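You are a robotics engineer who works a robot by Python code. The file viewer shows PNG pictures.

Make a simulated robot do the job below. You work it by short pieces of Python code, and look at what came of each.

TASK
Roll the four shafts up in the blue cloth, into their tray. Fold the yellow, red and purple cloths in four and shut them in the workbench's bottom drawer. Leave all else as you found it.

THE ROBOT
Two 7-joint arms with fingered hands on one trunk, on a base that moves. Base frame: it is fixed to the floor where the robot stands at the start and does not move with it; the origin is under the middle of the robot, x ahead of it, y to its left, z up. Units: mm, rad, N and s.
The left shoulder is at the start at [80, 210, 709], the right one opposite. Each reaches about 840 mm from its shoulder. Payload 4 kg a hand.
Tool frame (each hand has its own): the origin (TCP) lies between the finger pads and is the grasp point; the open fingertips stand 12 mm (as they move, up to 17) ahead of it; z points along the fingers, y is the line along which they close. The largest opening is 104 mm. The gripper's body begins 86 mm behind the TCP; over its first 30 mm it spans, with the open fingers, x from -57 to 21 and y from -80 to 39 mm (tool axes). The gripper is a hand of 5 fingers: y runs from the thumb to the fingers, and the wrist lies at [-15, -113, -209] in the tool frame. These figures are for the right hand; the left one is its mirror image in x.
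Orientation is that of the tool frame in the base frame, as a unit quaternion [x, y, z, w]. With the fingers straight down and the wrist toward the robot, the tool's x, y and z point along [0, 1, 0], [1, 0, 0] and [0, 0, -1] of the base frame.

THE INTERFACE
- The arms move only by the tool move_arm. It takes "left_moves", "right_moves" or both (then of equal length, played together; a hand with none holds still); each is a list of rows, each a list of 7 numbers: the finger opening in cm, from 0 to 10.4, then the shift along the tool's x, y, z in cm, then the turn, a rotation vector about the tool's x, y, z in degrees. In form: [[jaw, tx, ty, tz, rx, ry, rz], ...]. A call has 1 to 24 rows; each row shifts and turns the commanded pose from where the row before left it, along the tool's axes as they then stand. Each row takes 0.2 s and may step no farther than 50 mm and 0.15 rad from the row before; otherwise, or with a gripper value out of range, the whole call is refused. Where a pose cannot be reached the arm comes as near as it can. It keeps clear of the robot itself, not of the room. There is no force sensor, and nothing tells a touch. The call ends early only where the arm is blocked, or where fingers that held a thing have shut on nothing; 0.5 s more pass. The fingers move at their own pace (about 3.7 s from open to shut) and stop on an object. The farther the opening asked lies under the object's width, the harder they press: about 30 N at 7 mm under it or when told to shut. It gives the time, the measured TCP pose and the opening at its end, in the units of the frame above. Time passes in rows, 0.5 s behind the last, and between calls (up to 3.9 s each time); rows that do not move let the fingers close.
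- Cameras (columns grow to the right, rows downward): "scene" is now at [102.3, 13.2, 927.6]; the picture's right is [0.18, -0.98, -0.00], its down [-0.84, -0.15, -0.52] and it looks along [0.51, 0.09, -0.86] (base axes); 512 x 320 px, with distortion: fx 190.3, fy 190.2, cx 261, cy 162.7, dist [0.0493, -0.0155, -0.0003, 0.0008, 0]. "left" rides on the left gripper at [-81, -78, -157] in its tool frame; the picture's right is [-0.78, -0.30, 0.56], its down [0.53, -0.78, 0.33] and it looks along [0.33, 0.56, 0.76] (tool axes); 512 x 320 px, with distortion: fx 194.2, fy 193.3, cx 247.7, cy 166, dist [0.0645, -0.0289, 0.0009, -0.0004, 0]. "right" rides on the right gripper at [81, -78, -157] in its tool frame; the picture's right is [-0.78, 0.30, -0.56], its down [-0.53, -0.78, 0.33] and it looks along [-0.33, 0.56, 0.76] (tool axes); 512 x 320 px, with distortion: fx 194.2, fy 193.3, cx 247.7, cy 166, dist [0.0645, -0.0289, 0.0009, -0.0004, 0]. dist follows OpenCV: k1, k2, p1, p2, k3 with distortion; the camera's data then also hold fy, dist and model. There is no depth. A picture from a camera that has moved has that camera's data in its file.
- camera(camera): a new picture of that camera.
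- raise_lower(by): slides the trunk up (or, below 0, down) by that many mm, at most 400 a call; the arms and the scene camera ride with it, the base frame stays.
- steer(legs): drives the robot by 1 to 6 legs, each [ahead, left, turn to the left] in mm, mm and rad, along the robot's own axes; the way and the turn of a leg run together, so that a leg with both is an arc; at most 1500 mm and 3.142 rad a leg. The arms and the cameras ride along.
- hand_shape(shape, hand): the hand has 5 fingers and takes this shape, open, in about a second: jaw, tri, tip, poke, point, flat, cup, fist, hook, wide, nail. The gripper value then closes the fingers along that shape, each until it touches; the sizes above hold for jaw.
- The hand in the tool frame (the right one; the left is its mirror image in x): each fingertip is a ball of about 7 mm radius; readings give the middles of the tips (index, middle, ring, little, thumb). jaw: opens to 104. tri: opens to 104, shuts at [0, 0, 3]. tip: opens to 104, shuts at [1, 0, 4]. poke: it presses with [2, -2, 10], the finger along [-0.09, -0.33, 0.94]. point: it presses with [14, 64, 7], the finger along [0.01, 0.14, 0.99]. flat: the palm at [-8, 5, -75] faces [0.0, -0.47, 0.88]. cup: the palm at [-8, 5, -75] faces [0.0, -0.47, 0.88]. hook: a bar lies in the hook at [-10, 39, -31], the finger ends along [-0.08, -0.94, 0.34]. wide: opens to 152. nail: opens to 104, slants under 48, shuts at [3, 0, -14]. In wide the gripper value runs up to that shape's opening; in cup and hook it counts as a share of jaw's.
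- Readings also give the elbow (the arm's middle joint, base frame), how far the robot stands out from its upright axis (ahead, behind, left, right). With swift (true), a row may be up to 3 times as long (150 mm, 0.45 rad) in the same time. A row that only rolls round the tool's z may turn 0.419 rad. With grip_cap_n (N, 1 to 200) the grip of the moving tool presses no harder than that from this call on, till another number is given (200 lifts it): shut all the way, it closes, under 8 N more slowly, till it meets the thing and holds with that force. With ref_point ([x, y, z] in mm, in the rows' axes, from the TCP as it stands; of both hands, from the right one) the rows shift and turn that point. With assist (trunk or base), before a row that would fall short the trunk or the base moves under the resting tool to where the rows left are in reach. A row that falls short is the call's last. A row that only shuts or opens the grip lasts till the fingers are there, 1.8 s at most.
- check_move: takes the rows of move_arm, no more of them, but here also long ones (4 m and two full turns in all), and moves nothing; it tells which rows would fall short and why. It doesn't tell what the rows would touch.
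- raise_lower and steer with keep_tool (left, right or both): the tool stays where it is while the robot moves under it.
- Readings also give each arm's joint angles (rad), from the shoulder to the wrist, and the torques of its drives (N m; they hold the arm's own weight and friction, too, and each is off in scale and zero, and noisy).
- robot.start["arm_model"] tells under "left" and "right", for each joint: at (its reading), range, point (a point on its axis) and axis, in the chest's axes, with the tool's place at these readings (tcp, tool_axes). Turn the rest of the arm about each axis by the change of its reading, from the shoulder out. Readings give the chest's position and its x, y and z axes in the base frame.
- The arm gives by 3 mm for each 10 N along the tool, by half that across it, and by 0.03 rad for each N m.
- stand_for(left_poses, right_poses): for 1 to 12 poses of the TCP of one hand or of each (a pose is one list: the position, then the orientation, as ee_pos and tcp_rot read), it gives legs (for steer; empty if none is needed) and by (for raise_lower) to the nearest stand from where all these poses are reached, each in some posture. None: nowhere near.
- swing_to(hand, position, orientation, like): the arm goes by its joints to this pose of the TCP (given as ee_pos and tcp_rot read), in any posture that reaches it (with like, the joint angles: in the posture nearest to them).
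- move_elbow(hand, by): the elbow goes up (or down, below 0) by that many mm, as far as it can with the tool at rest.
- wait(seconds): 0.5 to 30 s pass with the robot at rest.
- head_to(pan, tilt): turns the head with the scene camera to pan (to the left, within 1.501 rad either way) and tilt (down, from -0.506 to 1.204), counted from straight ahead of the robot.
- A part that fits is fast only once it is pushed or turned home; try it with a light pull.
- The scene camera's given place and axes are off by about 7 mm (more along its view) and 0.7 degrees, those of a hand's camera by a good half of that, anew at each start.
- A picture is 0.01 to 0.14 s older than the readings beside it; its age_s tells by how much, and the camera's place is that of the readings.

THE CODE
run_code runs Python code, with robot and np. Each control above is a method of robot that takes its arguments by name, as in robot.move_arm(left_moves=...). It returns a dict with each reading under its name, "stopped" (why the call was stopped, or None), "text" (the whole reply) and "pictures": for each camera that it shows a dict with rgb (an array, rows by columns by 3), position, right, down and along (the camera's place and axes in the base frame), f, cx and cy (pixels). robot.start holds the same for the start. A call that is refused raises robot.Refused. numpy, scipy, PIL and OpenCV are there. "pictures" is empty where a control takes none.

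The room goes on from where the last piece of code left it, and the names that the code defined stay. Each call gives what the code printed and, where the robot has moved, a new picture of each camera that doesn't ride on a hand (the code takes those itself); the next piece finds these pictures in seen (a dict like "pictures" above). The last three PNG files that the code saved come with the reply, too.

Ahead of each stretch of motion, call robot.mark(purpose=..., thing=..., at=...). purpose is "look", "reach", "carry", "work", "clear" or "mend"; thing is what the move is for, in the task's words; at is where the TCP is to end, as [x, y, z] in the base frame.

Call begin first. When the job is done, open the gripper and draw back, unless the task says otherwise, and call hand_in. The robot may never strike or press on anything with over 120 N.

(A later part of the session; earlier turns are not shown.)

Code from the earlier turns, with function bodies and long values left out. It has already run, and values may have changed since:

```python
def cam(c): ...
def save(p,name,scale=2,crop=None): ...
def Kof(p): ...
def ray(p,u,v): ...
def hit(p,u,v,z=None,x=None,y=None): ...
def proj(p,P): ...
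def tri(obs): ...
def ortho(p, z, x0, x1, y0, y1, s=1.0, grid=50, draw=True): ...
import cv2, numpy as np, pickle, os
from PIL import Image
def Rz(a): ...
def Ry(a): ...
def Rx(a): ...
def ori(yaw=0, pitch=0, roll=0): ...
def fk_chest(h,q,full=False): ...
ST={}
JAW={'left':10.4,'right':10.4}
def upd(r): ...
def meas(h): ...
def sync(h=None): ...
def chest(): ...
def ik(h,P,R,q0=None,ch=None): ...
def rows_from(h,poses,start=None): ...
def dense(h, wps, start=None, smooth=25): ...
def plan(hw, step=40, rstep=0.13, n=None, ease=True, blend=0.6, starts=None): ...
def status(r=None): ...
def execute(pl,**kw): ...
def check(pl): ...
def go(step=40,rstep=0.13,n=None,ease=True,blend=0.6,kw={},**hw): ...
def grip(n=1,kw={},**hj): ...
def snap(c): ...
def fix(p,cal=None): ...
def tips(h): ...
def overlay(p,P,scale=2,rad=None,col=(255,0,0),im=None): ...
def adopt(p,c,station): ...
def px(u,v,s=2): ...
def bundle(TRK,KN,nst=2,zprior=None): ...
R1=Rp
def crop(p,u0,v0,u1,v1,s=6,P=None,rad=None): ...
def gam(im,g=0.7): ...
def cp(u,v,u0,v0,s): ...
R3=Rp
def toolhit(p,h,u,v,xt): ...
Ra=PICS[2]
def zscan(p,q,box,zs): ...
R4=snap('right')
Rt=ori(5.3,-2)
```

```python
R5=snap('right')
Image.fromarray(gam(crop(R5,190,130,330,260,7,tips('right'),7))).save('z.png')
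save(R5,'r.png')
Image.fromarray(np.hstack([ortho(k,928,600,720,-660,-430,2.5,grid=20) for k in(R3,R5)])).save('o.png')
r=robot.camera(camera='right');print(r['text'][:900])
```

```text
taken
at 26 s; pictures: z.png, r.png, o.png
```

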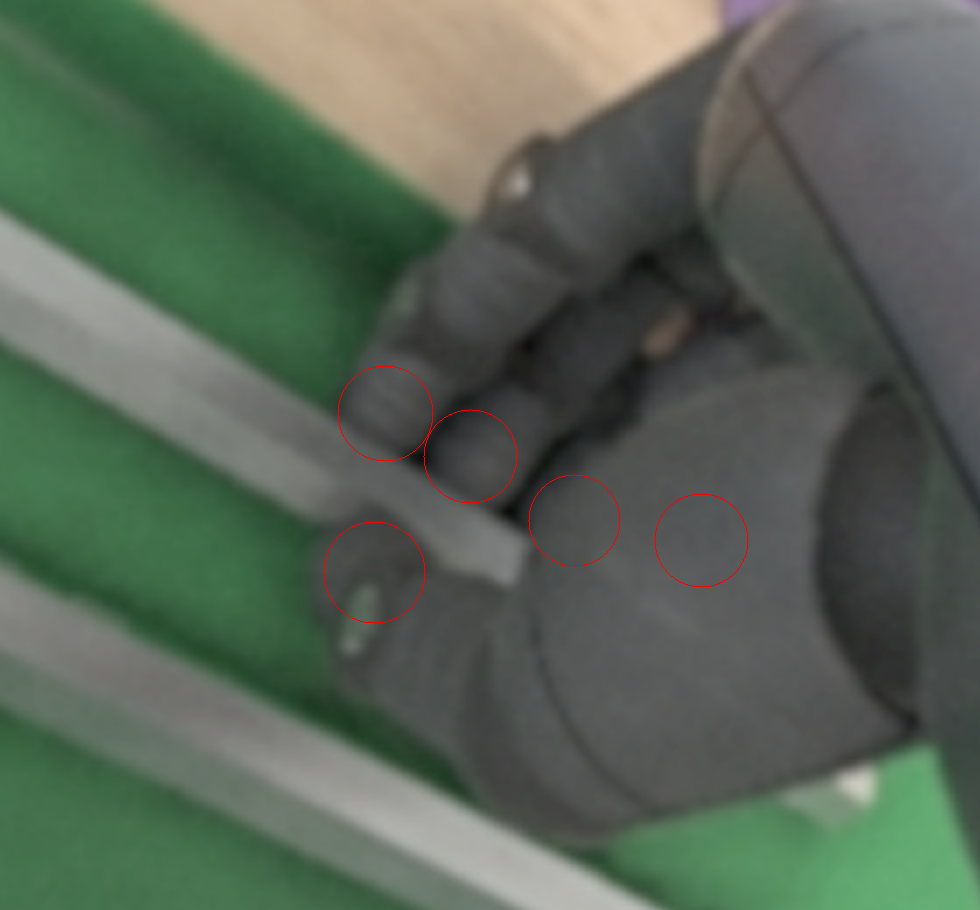

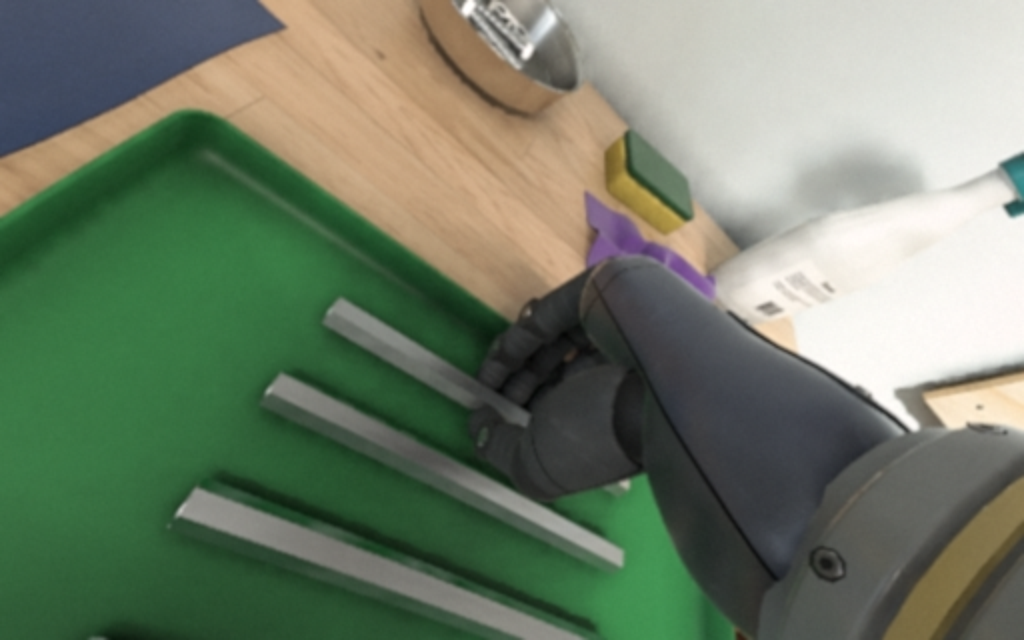

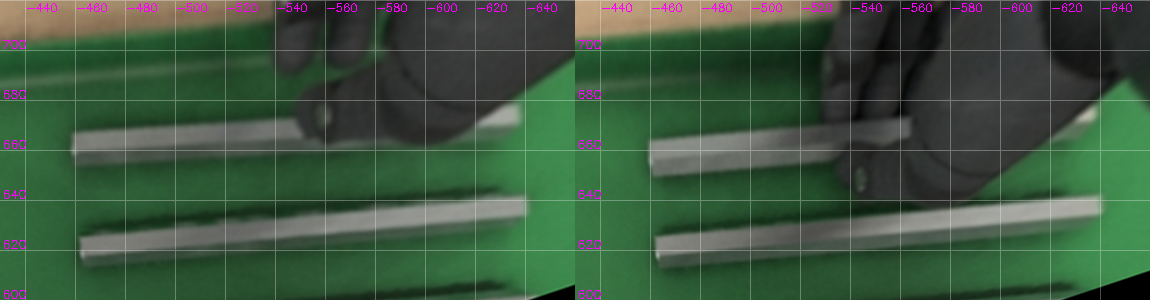

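```python
r=grip(right=0,n=2,kw=dict(grip_cap_n=30))
print(tips('right'),ST['right_fingertips'],ST['right_joint torques'])
R6=snap('right')
robot.mark(purpose="carry", thing="first shaft onto the blue cloth", at=[690,-192,924])
go(right=[([668,-544,940],Rt),([668,-540,965],Rt)],step=[6,14])
print(ST['right_fingertips'],ST['right_joint torques'])
R7=snap('right');save(R7,'r.png')
Image.fromarray(np.hstack([gam(crop(k,200,140,320,260,5)) for k in(R6,R7)])).save('z.png')
```

```text
t=26.9 | L [ 456.5    4.5 1023.1] w=103.7 err [-0.3  0.1  0.2] 0.0deg | R [ 668.  -544.6  925.4] w=16.2 err [ 0.  -0.6  4.4] 0.5deg 
[[ 681.123 -538.013  921.965]
 [ 683.597 -553.454  922.241]
 [ 683.173 -571.857  925.992]
 [ 682.917 -586.213  938.565]
 [ 656.199 -544.752  924.399]] [[5.4, 13.5, 4.0], [-10.2, 14.6, 3.8], [-28.5, 12.7, 0.0], [-42.8, 11.7, -12.6], [0.9, -11.8, 0.5]] [-0.34, 6.84, -0.34, 3.65, -0.01, 0.08, -0.07]
t=28.4 | L [ 456.8    4.2 1023.2] w=103.7 err [ 0.  -0.2  0.3] 0.0deg | R [ 666.6 -540.6  966.1] w=0.0 err [-1.4 -0.6  1.1] 0.2deg  STOPPED: stopped in row 6 (right hand): the held thing left the tool; the commanded pose is now the measured one
t: 28.4
left_ee_pos: [456.8, 4.2, 1023.2]
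left_tcp_rot: [0.706, 0.708, -0.001, 0.0]
left_gripper_width: 103.7
left_shape: jaw
left_fingertips: [[-6.1, 58.2, 2.8], [10.4, 58.4, 3.9], [28.0, 60.4, -0.5], [42.9, 57.5, -19.3], [-0.4, -59.4, 1.6]]
left_joint angles: [0.052, -0.133, 0.194, 2.36, 0.169, -1.593, -0.176]
left_joint torques: [-0.51, 2.99, 0.3, 6.88, 0.14, 0.59, 0.11]
left_elbow: [122.0, -30.0, 1034.0]
right_ee_pos: [666.6, -540.6, 966.1]
right_tcp_rot: [0.674, 0.738, 0.014, 0.012]
right_g
Traceback (most recent call last):
  File "code24", line 6, in <module>
    go(right=[([668,-544,940],Rt),([668,-540,965],Rt)],step=[6,14])
    ~~^^^^^^^^^^^^^^^^^^^^^^^^^^^^^^^^^^^^^^^^^^^^^^^^^^^^^^^^^^^^^
RuntimeError: stopped
at 28 s; pictures: scene
```

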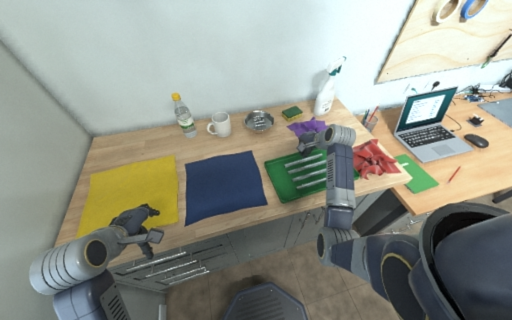

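```python
R7=snap('right');save(R7,'r.png')
Image.fromarray(np.hstack([gam(crop(k,200,140,320,260,5)) for k in(R5,R6)])).save('z.png')
Image.fromarray(np.hstack([ortho(k,928,600,720,-660,-430,2.5,grid=20) for k in(R6,R7)])).save('o.png')
print(ST['right_fingertips'])
```

```text
[[6.2, 5.1, 4.7], [-11.3, 5.2, 3.9], [-28.0, 4.8, 0.3], [-42.8, 5.0, -12.3], [0.1, -6.7, 4.6]]
at 28 s; pictures: r.png, z.png, o.png
```

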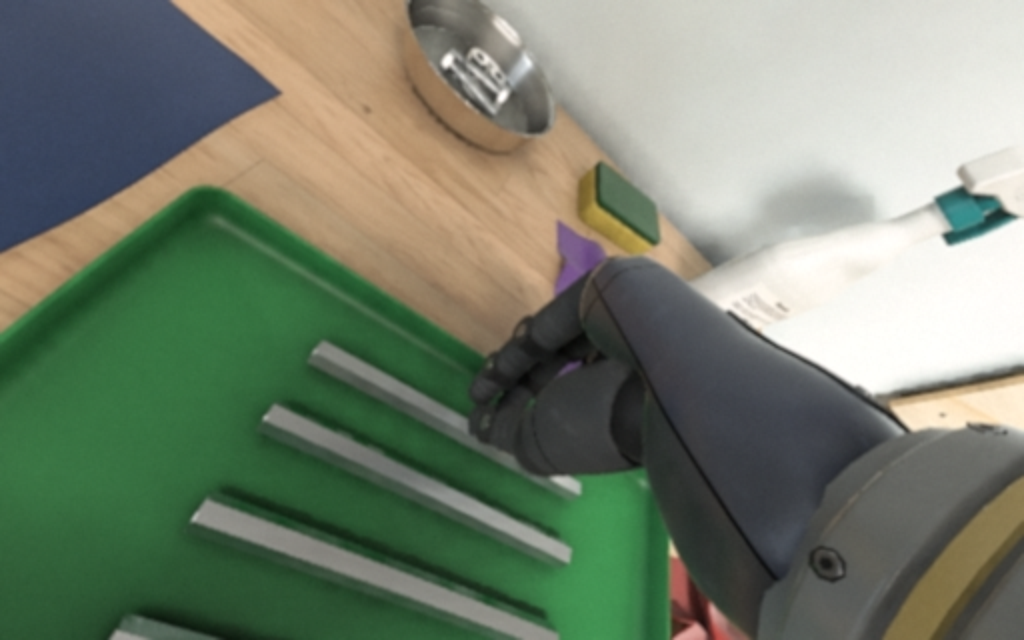

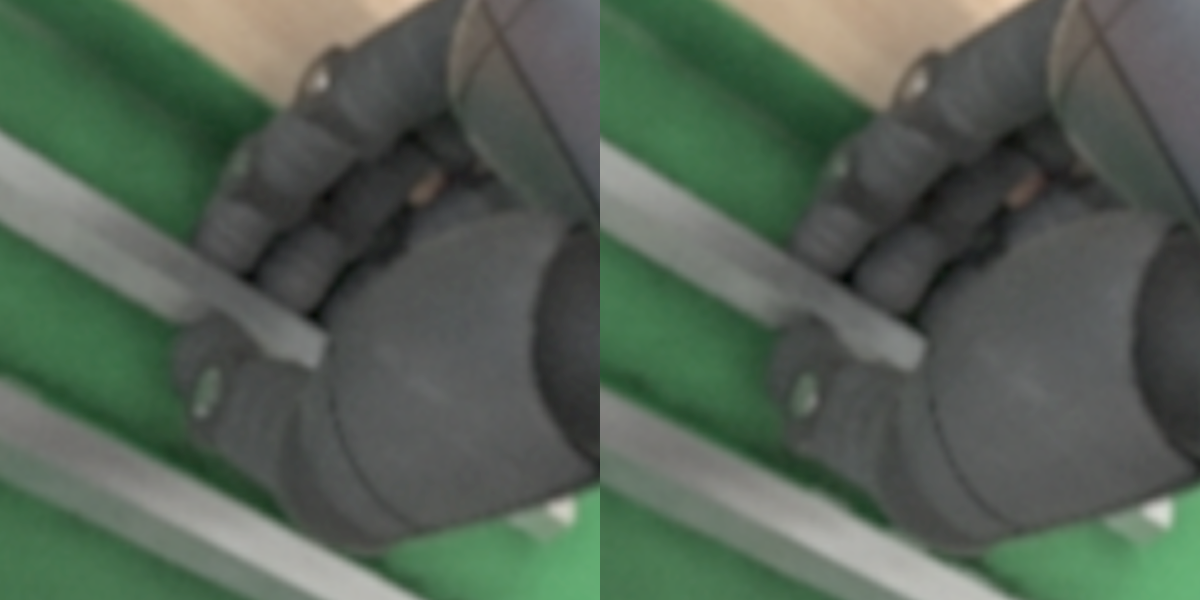

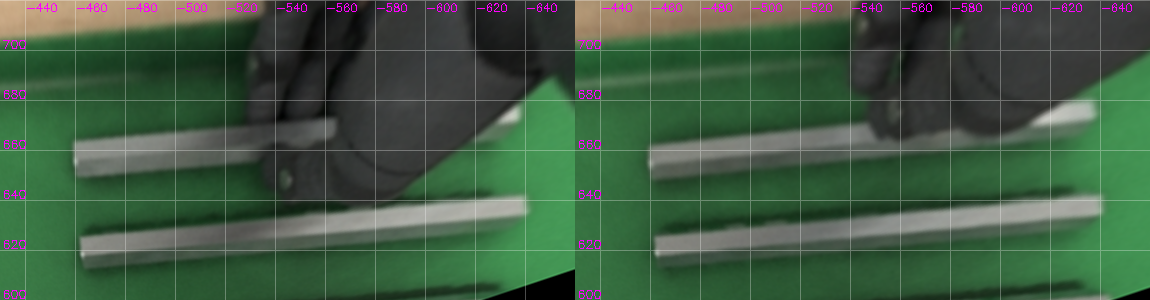

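```python
robot.mark(purpose="mend", thing="first shaft, gripped anew with the nails", at=[666,-548,915])
r=upd(robot.hand_shape(shape='nail',hand='right'));JAW['right']=10.4
print(ST['right_fingertips'],ST['right_gripper_width'])
Rt=ori(5.8,0)
go(right=[([666,-551,945],Rt,2.5)],n=1) if False else None
pl=plan({'right':[([666,-550,955],Rt,2.5)]},n=4)
pl['right']=[(P,R,2.5) for P,R,j in pl['right']]+[(np.array([666,-550,955.]),Rt,2.5)]
execute(pl)
print(ST['right_fingertips'],tips('right'))
R8=snap('right');save(R8,'r.png')
Image.fromarray(gam(crop(R8,190,130,330,260,7,tips('right'),7))).save('z.png')
```

```text
[[1.3, 57.0, 3.4], [-9.4, -3.4, -46.6], [-25.3, -8.0, -53.6], [-34.6, -10.4, -58.2], [-0.3, -55.5, 2.9]] 97.6
t=30.9 | L [ 456.8    4.1 1023.1] w=103.7 err [ 0.  -0.3  0.2] 0.0deg | R [ 665.9 -549.9  955. ] w=30.2 err [-0.1  0.1  0. ] 0.4deg 
[[2.9, 19.2, -14.0], [-9.2, -4.9, -46.6], [-24.3, -7.6, -56.1], [-35.8, -7.0, -62.4], [1.6, -24.3, -15.0]] [[ 684.642 -545.159  969.118]
 [ 661.677 -559.684 1001.547]
 [ 660.432 -575.007 1010.993]
 [ 662.132 -586.41  1017.267]
 [ 641.479 -550.758  969.863]]
at 31 s; pictures: scene, r.png, z.png
```

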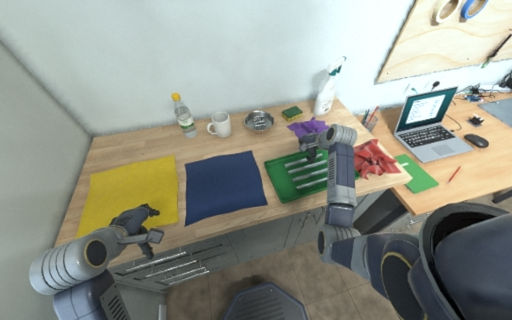

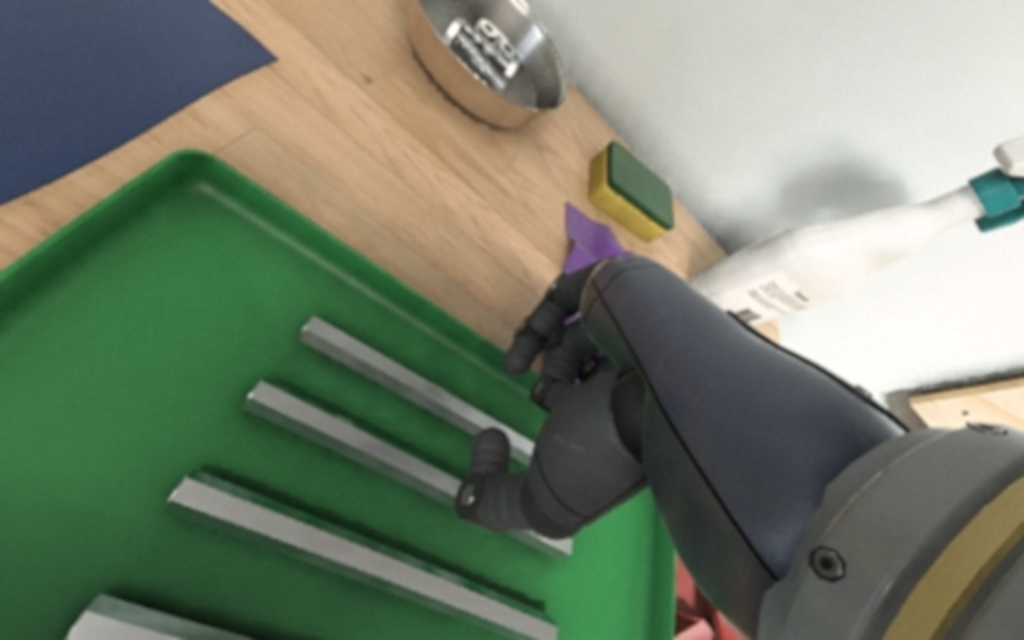

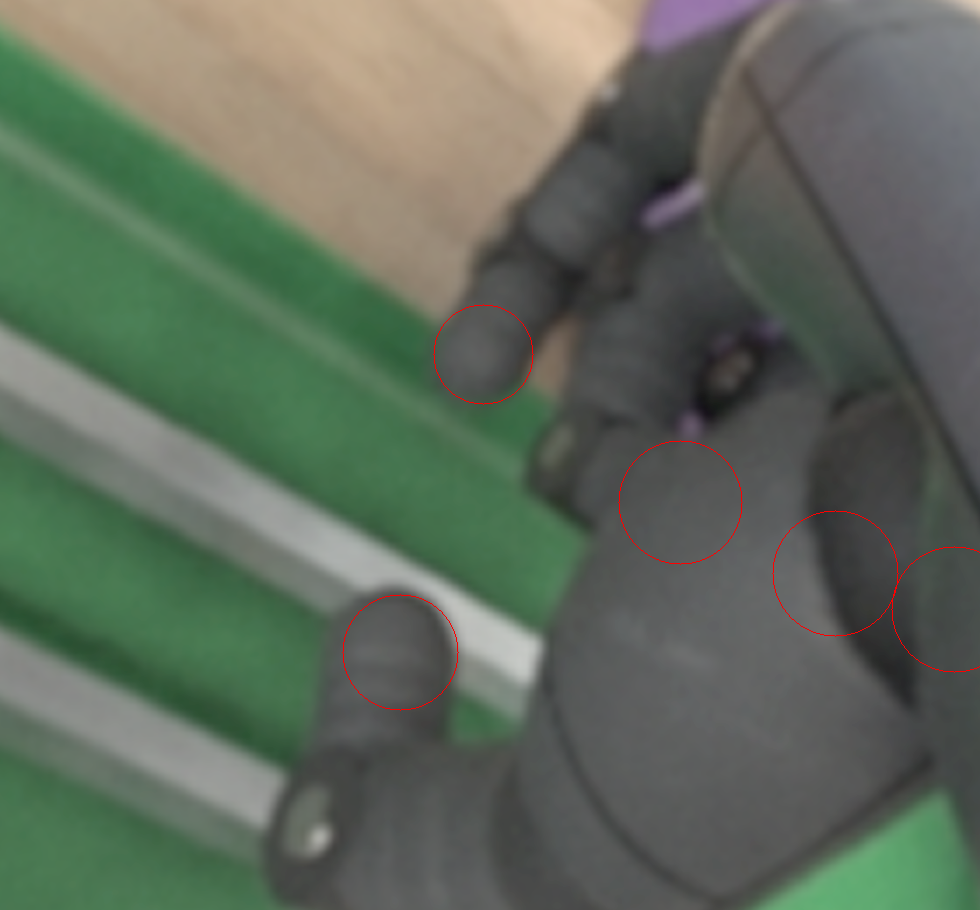

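```python
for n,(u,v) in dict(thumbIP=(312,822),PIP=(607,92),DIPside=(482,262)).items():
    for xt in(7,9,11,13,15): print(n,toolhit(R8,'right',*cp(u,v,190,130,7),xt))
A=snap('scene');Lp=snap('left')
Image.fromarray(gam(crop(A,285,120,345,175,12,tips('right'),7))).save('z.png')
Image.fromarray(ortho(R8,928,530,730,-680,-430,4,grid=10)).save('o.png')
Image.fromarray(ortho(R8,935,490,740,-750,-360,2.5,grid=10)).save('o2.png')
```

```text
thumbIP [  7.    -46.424 -17.485]
thumbIP [  9.    -47.278 -21.247]
thumbIP [ 11.    -48.131 -25.009]
thumbIP [ 13.    -48.985 -28.77 ]
thumbIP [ 15.    -49.839 -32.532]
PIP [  7.     56.284 -32.293]
PIP [  9.     52.654 -35.654]
PIP [ 11.     49.024 -39.016]
PIP [ 13.     45.395 -42.377]
PIP [ 15.     41.765 -45.738]
DIPside [  7.     33.349 -12.719]
DIPside [  9.     30.339 -16.609]
DIPside [ 11.     27.329 -20.5  ]
DIPside [ 13.     24.319 -24.39 ]
DIPside [ 15.     21.309 -28.281]
at 31 s; pictures: z.png, o.png, o2.png
```

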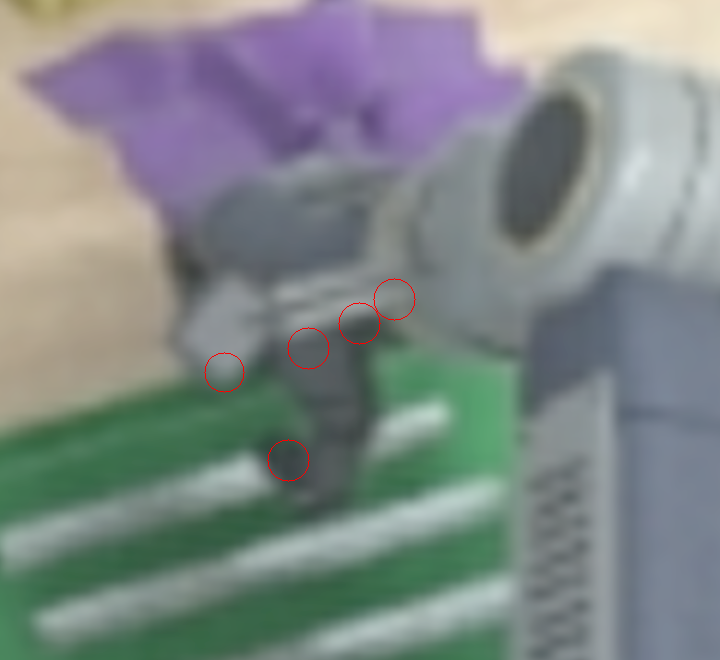

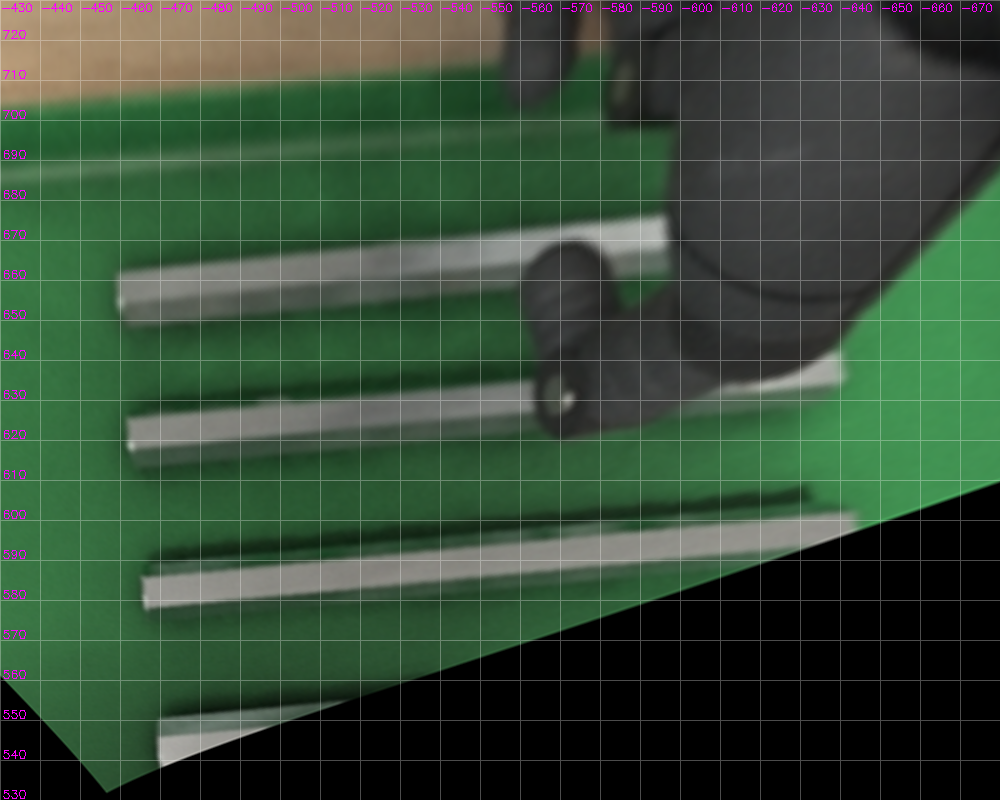

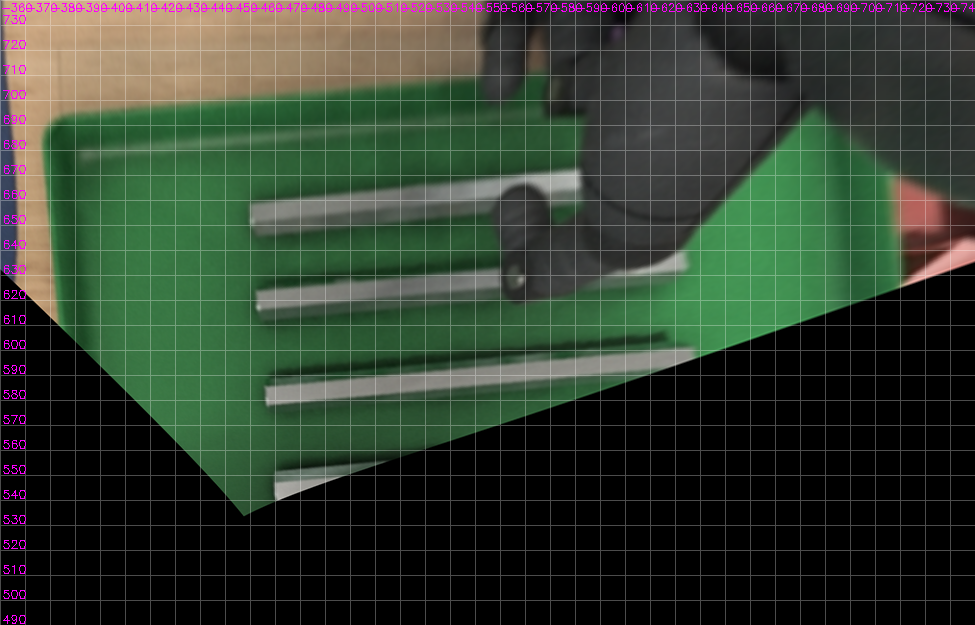

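```python
robot.mark(purpose="mend", thing="first shaft, gripped anew between thumb and index", at=[669.8,-552,922])
r=upd(robot.hand_shape(shape='tip',hand='right'));JAW['right']=10.4
print(ST['right_fingertips'],ST['right_gripper_width'])
Rt=ori(5.9,-1)
grip(right=2.2)
print(ST['right_fingertips'])
go(right=[([669.8,-552,938],Rt,2.2),([669.8,-552,921.5],Rt,2.2)],step=[12,7])
print(ST['right_fingertips'],tips('right'),ST['right_joint torques'])
R9=snap('right')
Image.fromarray(gam(crop(R9,190,130,330,260,7,tips('right'),7))).save('z.png')
```

```text
[[-0.2, 56.5, 2.1], [-9.2, -4.9, -46.6], [-24.3, -7.0, -55.5], [-35.8, -7.0, -62.4], [0.8, -58.1, 1.8]] 91.8
t=34.1 | L [ 456.8    4.1 1023.1] w=103.7 err [ 0.  -0.3  0.2] 0.0deg | R [ 665.9 -549.8  955. ] w=21.2 err [-0.1  0.2  0. ] 0.4deg 
[[1.4, 16.8, 3.4], [-8.8, -3.7, -46.7], [-24.3, -7.0, -55.5], [-37.6, -8.1, -62.0], [-0.5, -17.5, 2.9]]
t=35.4 | L [ 455.6    4.7 1023.2] w=103.7 err [-1.2  0.3  0.3] 0.1deg | R [ 670.  -552.1  926.6] w=21.6 err [ 0.2 -0.1  5.1] 0.3deg 
[[1.4, 16.8, 3.4], [-8.8, -3.7, -46.7], [-24.3, -7.0, -55.5], [-37.6, -8.1, -62.0], [0.2, -19.0, 3.2]] [[ 686.644 -549.051  923.525]
 [ 666.259 -561.137  973.251]
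 [ 664.333 -576.871  982.044]
 [ 664.424 -590.202  988.572]
 [ 651.141 -553.786  923.027]] [-0.3, 7.62, -0.56, 3.03, -0.05, 0.22, -0.02]
at 35 s; pictures: scene, z.png
```

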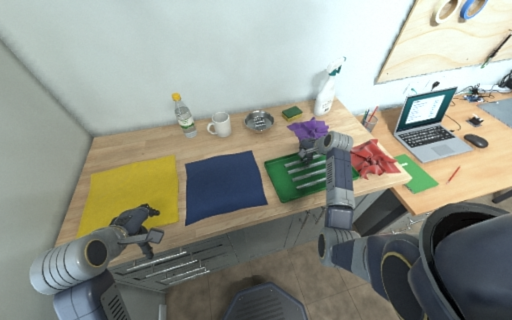

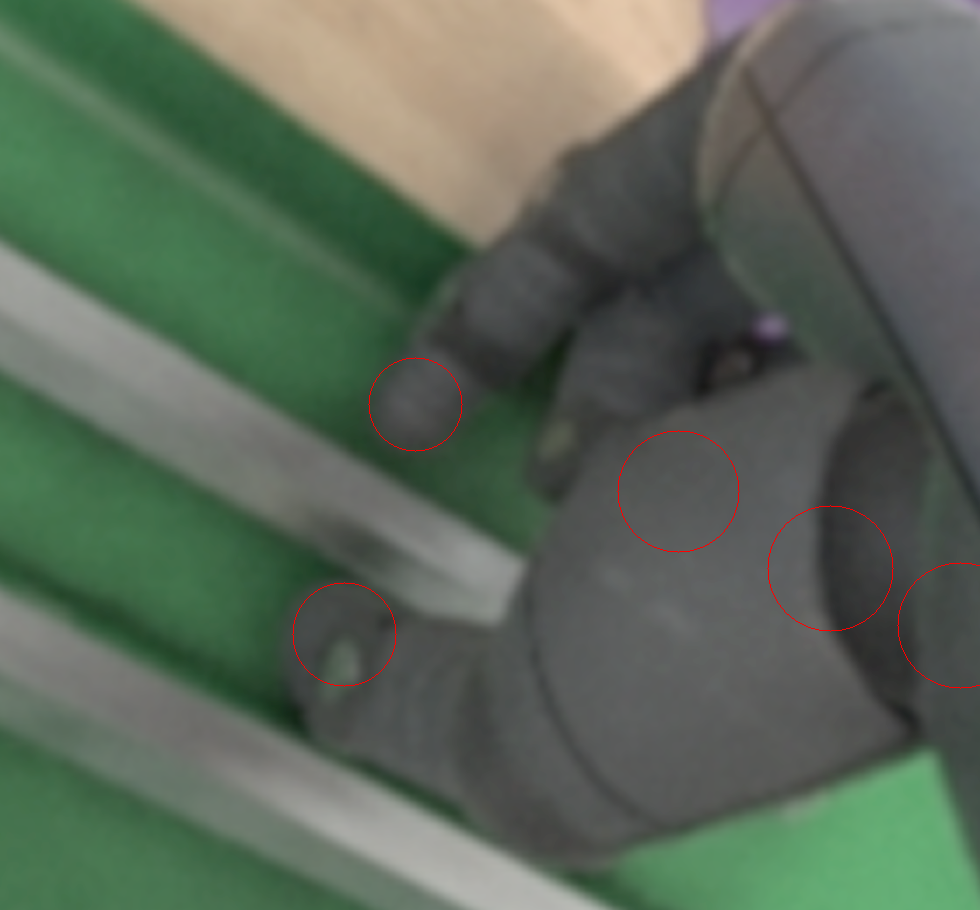

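```python
robot.mark(purpose="mend", thing="room beside the first shaft", at=[641,-555,928])
go(right=[([668,-552.2,928],Rt,2.2),([641,-555,928],Rt,4.2)],step=[5,5],blend=0.3)
print(ST['right_fingertips'],tips('right'),ST['right_joint torques'])
R10=snap('right');save(R10,'r.png')
Image.fromarray(gam(crop(R10,190,130,330,270,7,tips('right'),7))).save('z.png')
Image.fromarray(ortho(R10,928,510,730,-680,-430,4,grid=10)).save('o.png')
```

```text
t=37.5 | L [ 456.9    4.1 1023.1] w=103.7 err [ 0.1 -0.3  0.2] 0.0deg | R [ 641.3 -555.6  927.8] w=42.5 err [ 0.3 -0.6 -0.2] 0.3deg 
[[0.0, 27.6, 3.9], [-8.8, -3.7, -46.7], [-24.3, -7.0, -55.5], [-37.6, -8.1, -62.0], [0.7, -28.1, 3.1]] [[ 668.827 -552.877  924.365]
 [ 637.69  -564.63   974.463]
 [ 635.789 -580.363  983.263]
 [ 635.899 -593.694  989.792]
 [ 613.326 -557.689  924.225]] [-0.12, 9.19, -0.16, 5.42, 0.28, 0.45, -0.02]
at 37 s; pictures: scene, r.png, z.png, o.png
```

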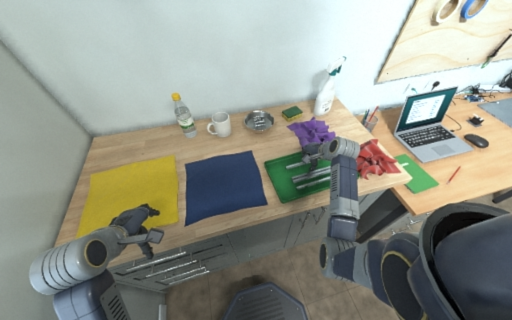

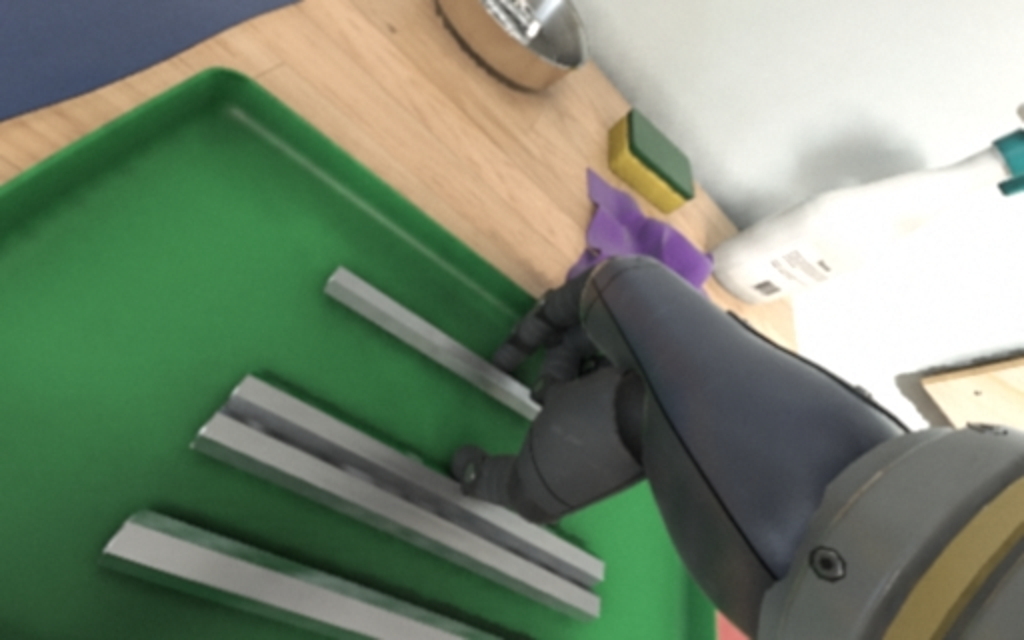

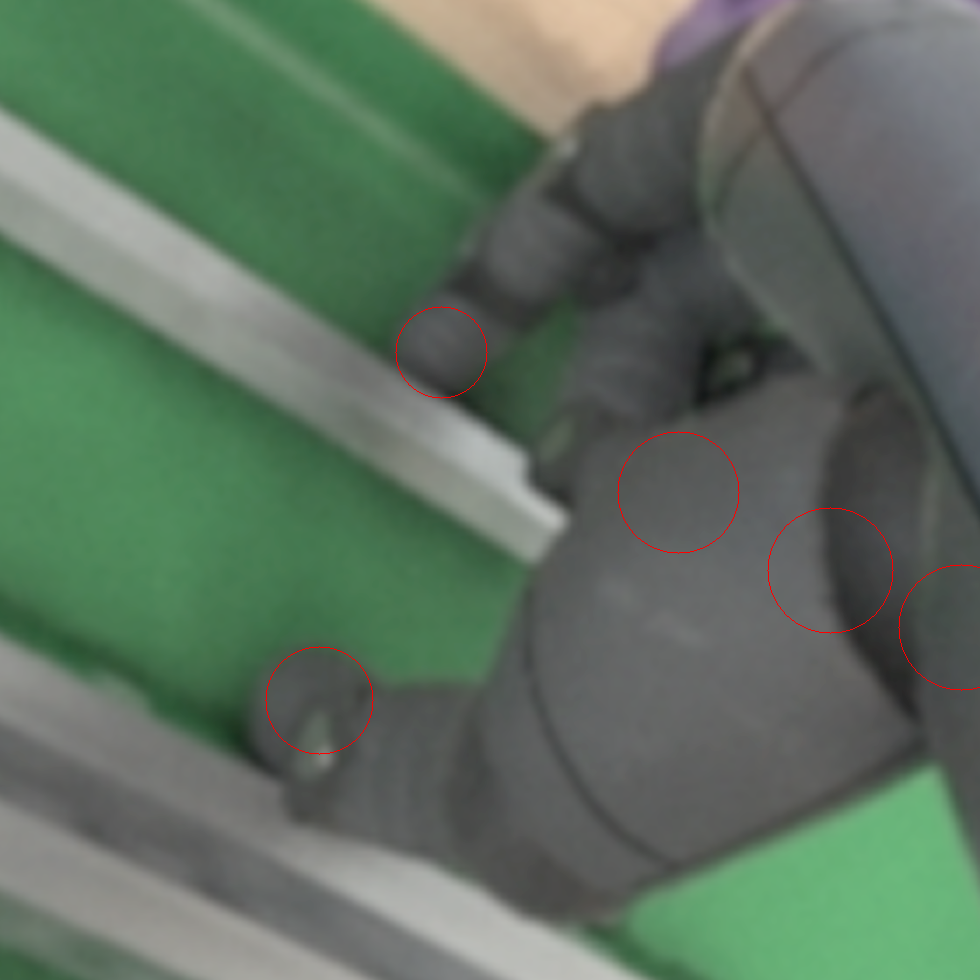

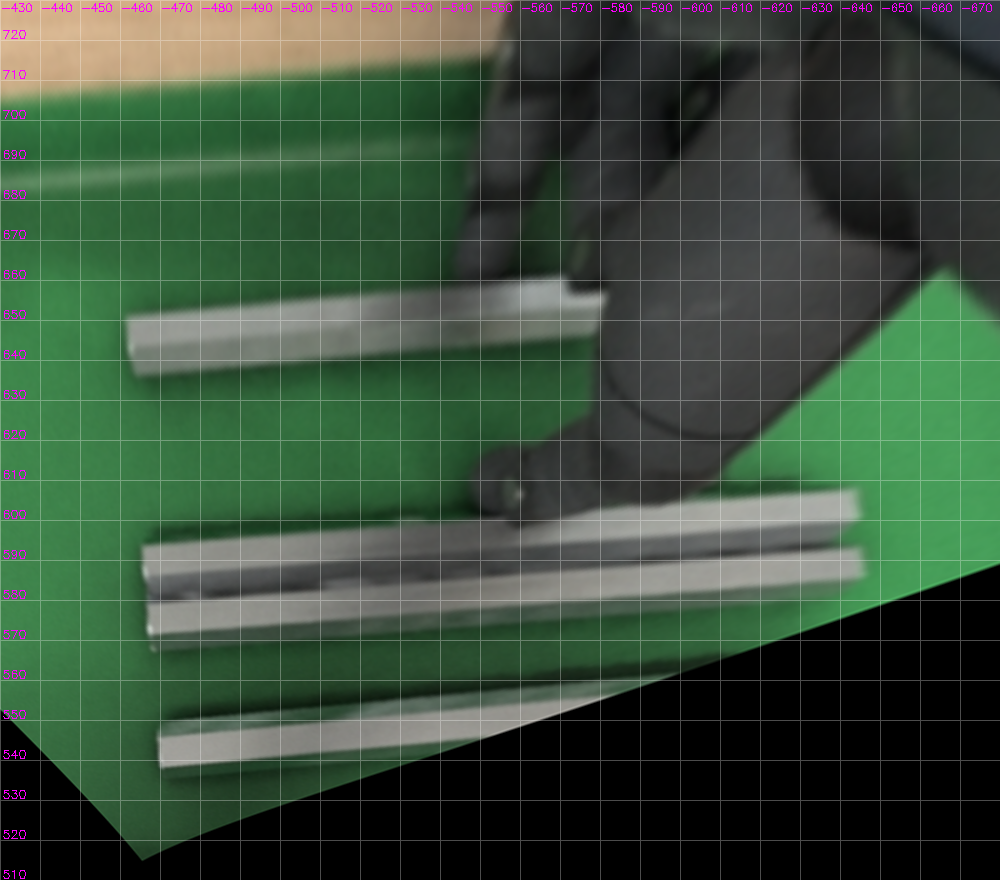

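```python
Rt=ori(5.4,0)
robot.mark(purpose="mend", thing="first shaft, gripped anew with the nails", at=[658.5,-554,908])
go(right=[([644,-555,938],Rt,4.2),([658.5,-554,950],Rt,4.2)],step=12)
r=upd(robot.hand_shape(shape='nail',hand='right'));JAW['right']=10.4
grip(right=2.4)
print(ST['right_fingertips'],tips('right'))
go(right=[([658.5,-554,924],Rt,2.4)],step=13)
print(ST['right_fingertips'],tips('right'),ST['right_joint torques'])
R11=snap('right')
Image.fromarray(gam(crop(R11,190,130,330,270,7,tips('right'),7))).save('z.png')
Image.fromarray(ortho(R11,928,570,730,-680,-430,4,grid=10)).save('o.png')
```

```text
t=38.8 | L [ 456.8    4.1 1023.1] w=103.7 err [ 0.  -0.3  0.2] 0.0deg | R [ 658.6 -553.9  949.9] w=43.6 err [ 0.1  0.1 -0.1] 0.3deg 
t=42.1 | L [ 456.8    4.1 1023.1] w=103.7 err [ 0.  -0.3  0.2] 0.0deg | R [ 658.7 -554.   950.2] w=24.5 err [0.2 0.  0.2] 0.4deg 
[[2.7, 19.6, -13.8], [-9.1, -4.1, -46.4], [-24.3, -7.0, -55.5], [-36.0, -7.8, -61.3], [2.5, -19.8, -15.3]] [[ 677.897 -549.541  964.11 ]
 [ 655.178 -563.445  996.578]
 [ 653.613 -578.848 1005.666]
 [ 653.842 -590.574 1011.464]
 [ 638.669 -553.305  965.387]]
t=43.2 | L [ 456.8    4.1 1023.1] w=103.7 err [ 0.  -0.3  0.2] 0.0deg | R [ 658.8 -554.   923.8] w=24.1 err [ 0.3  0.  -0.2] 0.3deg 
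[[2.7, 19.6, -13.8], [-9.1, -4.1, -46.4], [-24.3, -7.0, -55.5], [-36.0, -7.8, -61.3], [2.5, -19.8, -15.3]] [[ 678.038 -549.579  937.665]
 [ 655.415 -563.571  970.163]
 [ 653.877 -578.998  979.213]
 [ 654.123 -590.739  984.979]
 [ 638.814 -553.347  939.048]] [-0.13, 9.89, -0.17, 5.8, 0.48, 0.82, -0.04]
at 43 s; pictures: scene, z.png, o.png
```

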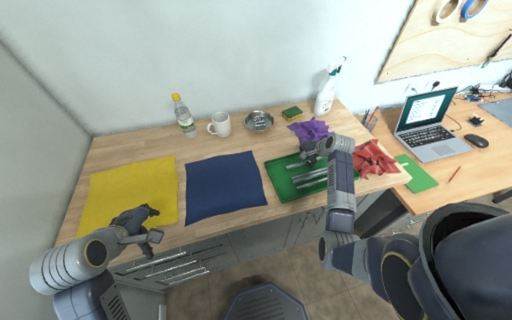

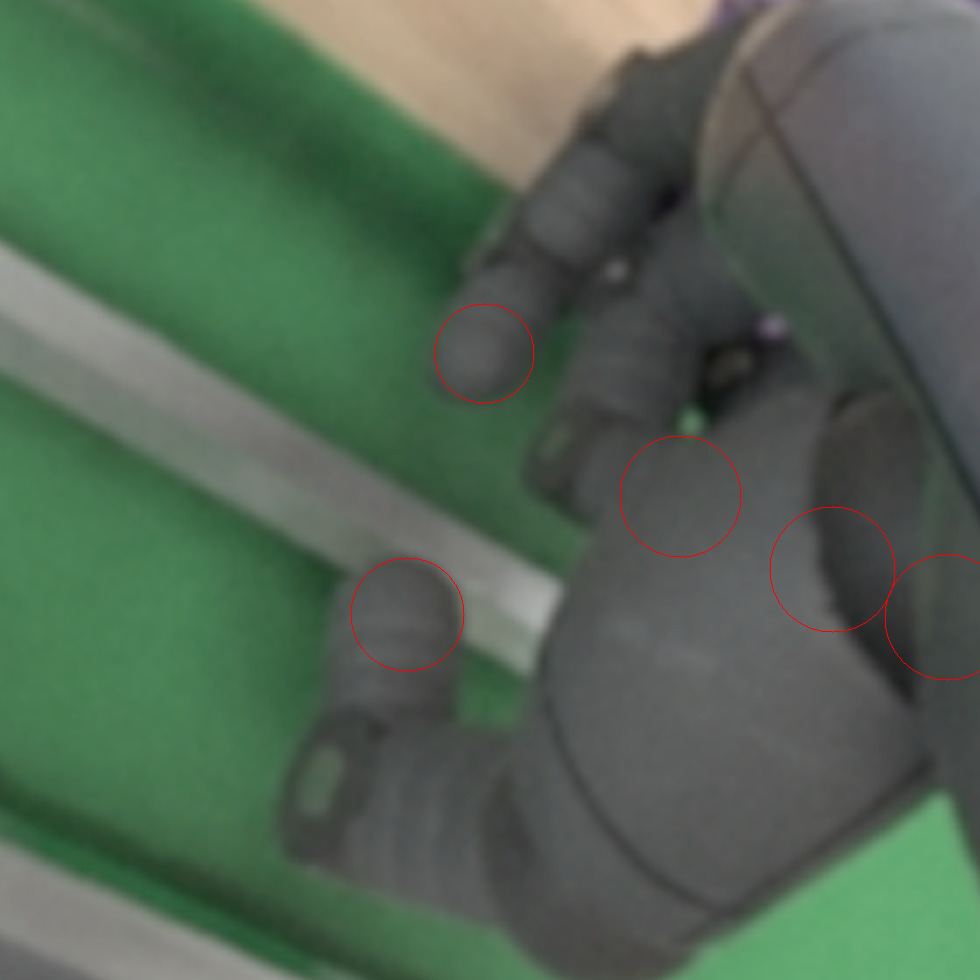

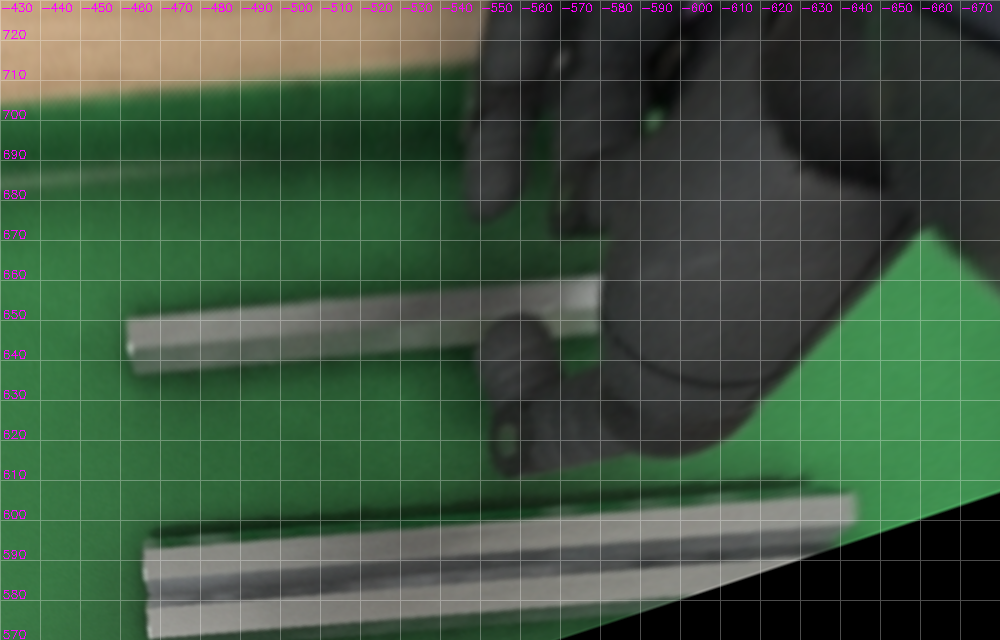

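```python
go(right=[([656.5,-554.3,916],Rt,2.4),([656.5,-554.3,903],Rt,2.4)],step=6)
print(ST['right_fingertips'],tips('right'),ST['right_joint torques'])
R12=snap('right')
Image.fromarray(gam(crop(R12,190,130,330,270,7,tips('right'),7))).save('z.png')
```

```text
t=44.4 | L [ 456.     4.5 1023.2] w=103.7 err [-0.8  0.1  0.3] 0.1deg | R [ 656.5 -554.   906.6] w=24.5 err [0.  0.3 3.6] 0.5deg 
[[2.7, 19.6, -13.8], [-9.1, -4.1, -46.4], [-24.3, -7.0, -55.5], [-36.0, -7.8, -61.3], [2.5, -19.8, -15.3]] [[ 675.685 -549.59   920.542]
 [ 652.901 -563.509  952.96 ]
 [ 651.302 -578.922  962.022]
 [ 651.506 -590.657  967.803]
 [ 636.449 -553.298  921.761]] [-0.57, 7.91, -0.4, 3.7, 0.15, 0.34, -0.04]
at 44 s; pictures: scene, z.png
```

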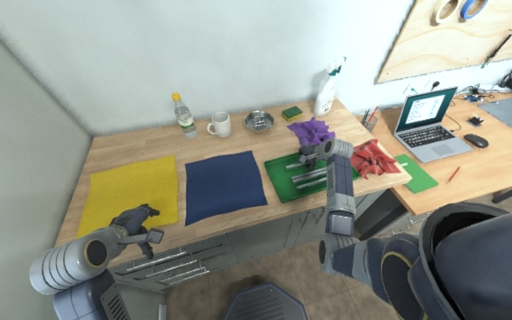

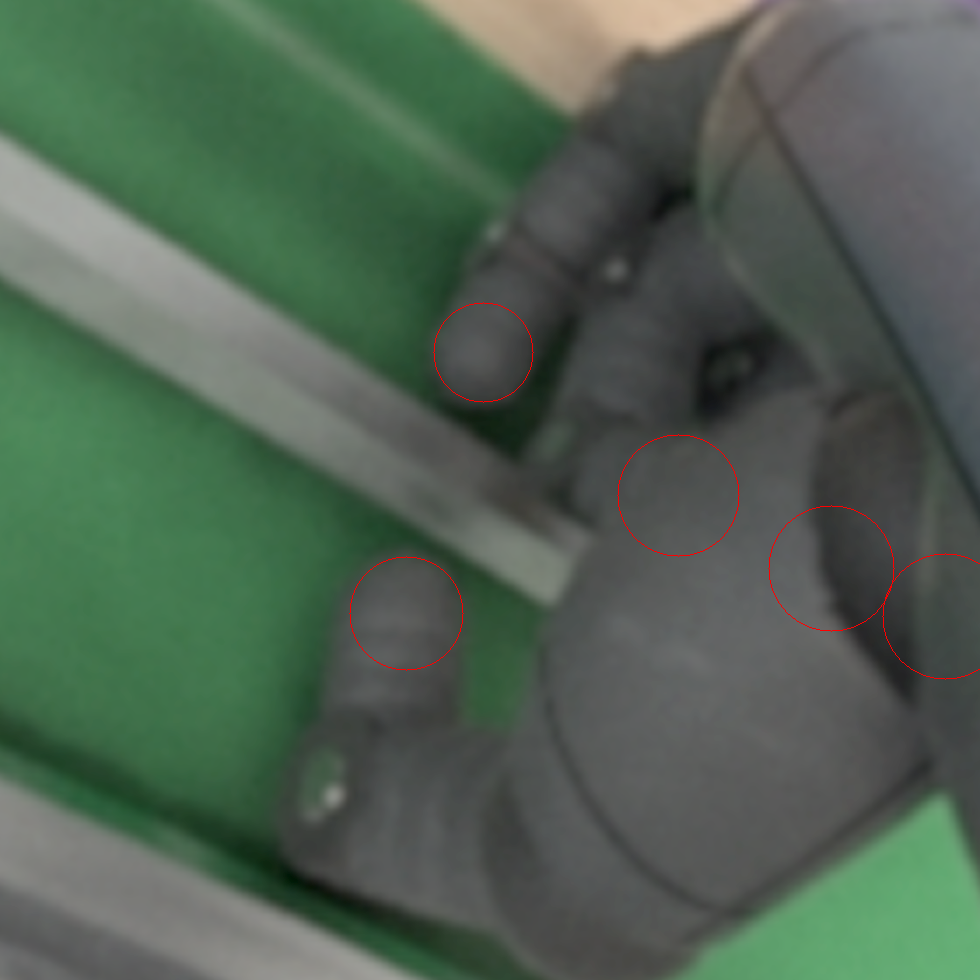

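```python
grip(right=0,n=2,kw=dict(grip_cap_n=8))
print(ST['right_fingertips'],tips('right'),ST['right_joint torques'])
R13=snap('right')
robot.mark(purpose="carry", thing="first shaft onto the blue cloth", at=[690,-196,906])
try:
    go(right=[([656.5,-554.3,930],Rt)],step=7)
except RuntimeError: pass
print(ST['right_fingertips'],tips('right'),ST['right_joint torques'])
R14=snap('right');save(R14,'r.png')
Image.fromarray(np.hstack([gam(crop(k,200,140,320,260,5)) for k in(R13,R14)])).save('z.png')
```

```text
t=46.1 | L [ 456.6    4.3 1023.1] w=103.7 err [-0.2 -0.1  0.2] 0.1deg | R [ 657.8 -554.6  906.1] w=11.5 err [ 1.3 -0.3  3.1] 0.6deg 
[[3.6, 11.7, -14.5], [-8.8, -3.9, -53.7], [-25.3, -6.6, -62.1], [-36.0, -6.9, -66.4], [2.2, -13.8, -16.4]] [[ 668.99  -550.     920.719]
 [ 654.171 -563.812  959.75 ]
 [ 652.868 -580.502  968.107]
 [ 653.479 -591.194  972.393]
 [ 643.699 -553.667  922.364]] [-0.21, 6.8, -0.31, 4.13, 0.0, -0.06, -0.04]
t=47.5 | L [ 456.9    4.  1023.2] w=103.7 err [ 0.1 -0.4  0.3] 0.0deg | R [ 656.7 -554.4  930. ] w=8.6 err [ 0.2 -0.1  0. ] 0.3deg 
[[3.8, 10.3, -14.6], [-8.1, -2.8, -59.4], [-24.7, -4.4, -65.6], [-37.2, -5.2, -69.8], [1.7, -12.3, -15.4]] [[ 666.573 -549.686  944.629]
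 [ 654.476 -562.728  989.393]
 [ 654.367 -579.405  995.59 ]
 [ 654.689 -591.927  999.79 ]
 [ 644.253 -553.822  945.365]] [-0.07, 10.52, -0.26, 6.43, 0.48, 0.69, 0.02]
at 48 s; pictures: scene, r.png, z.png
```

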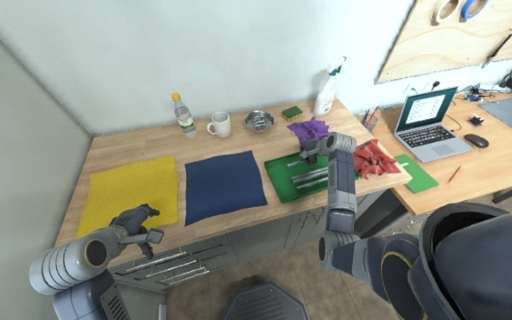

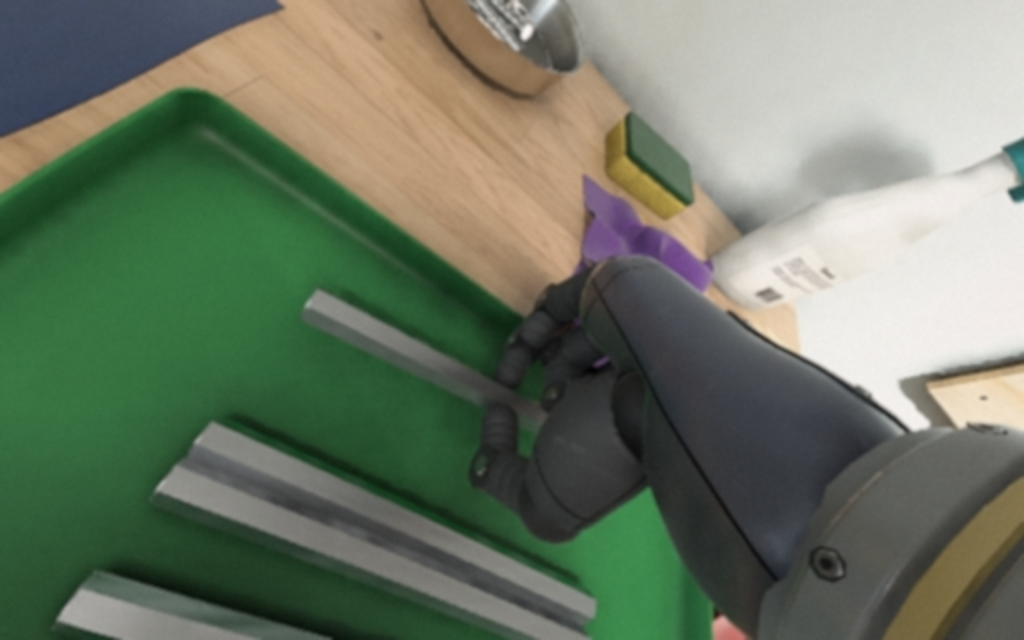

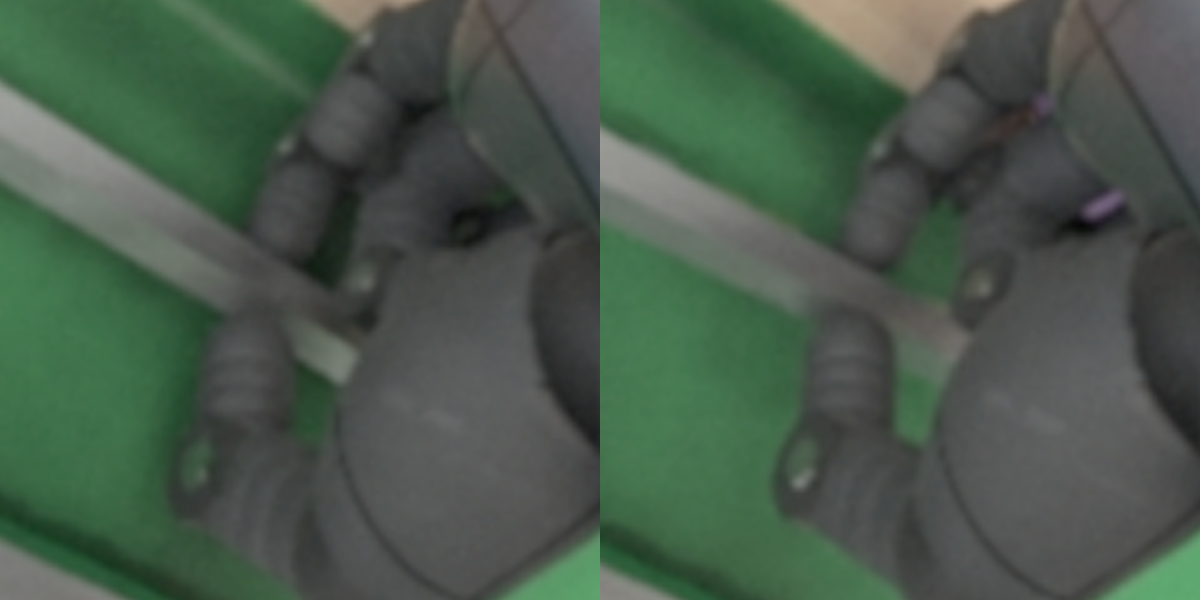

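```python
def end_dir(p,h,u,v,L=90,up=6.5):
    T=tips(h);c=(T[0]+T[4])/2+[0,0,up];d=ray(p,u,v);o=p['position']-c
    b=o@d;disc=b*b-(o@o-L*L);out=[]
    for s in(-1,1):
        X=p['position']+d*(-b+s*np.sqrt(max(disc,0)));e=X-c
        out.append((np.round(X,1),'yaw %.1f tilt %.1f'%(np.degrees(np.arctan2(-e[0],e[1])),np.degrees(np.arcsin(e[2]/L)))))
    return out,disc
Image.fromarray(gam(crop(R14,140,130,280,230,7))).save('z.png')
print(end_dir(R14,'right',*px(313,298)))
T=tips('right');c=(T[0]+T[4])/2
print(c,hit(R14,*px(313,298),z=c[2]+5))
A=snap('scene');Image.fromarray(gam(crop(A,275,125,345,195,12))).save('z2.png')
```

```text
([(array([ 631.8, -465.5,  961.7]), 'yaw 15.3 tilt 6.5'), (array([ 640.3, -463.3,  944.2]), 'yaw 9.7 tilt -4.7')], np.float64(96.06669499240888))
[ 655.413 -551.754  944.997] [ 637.478 -464.057  949.997]
at 48 s; pictures: z.png, z2.png
```

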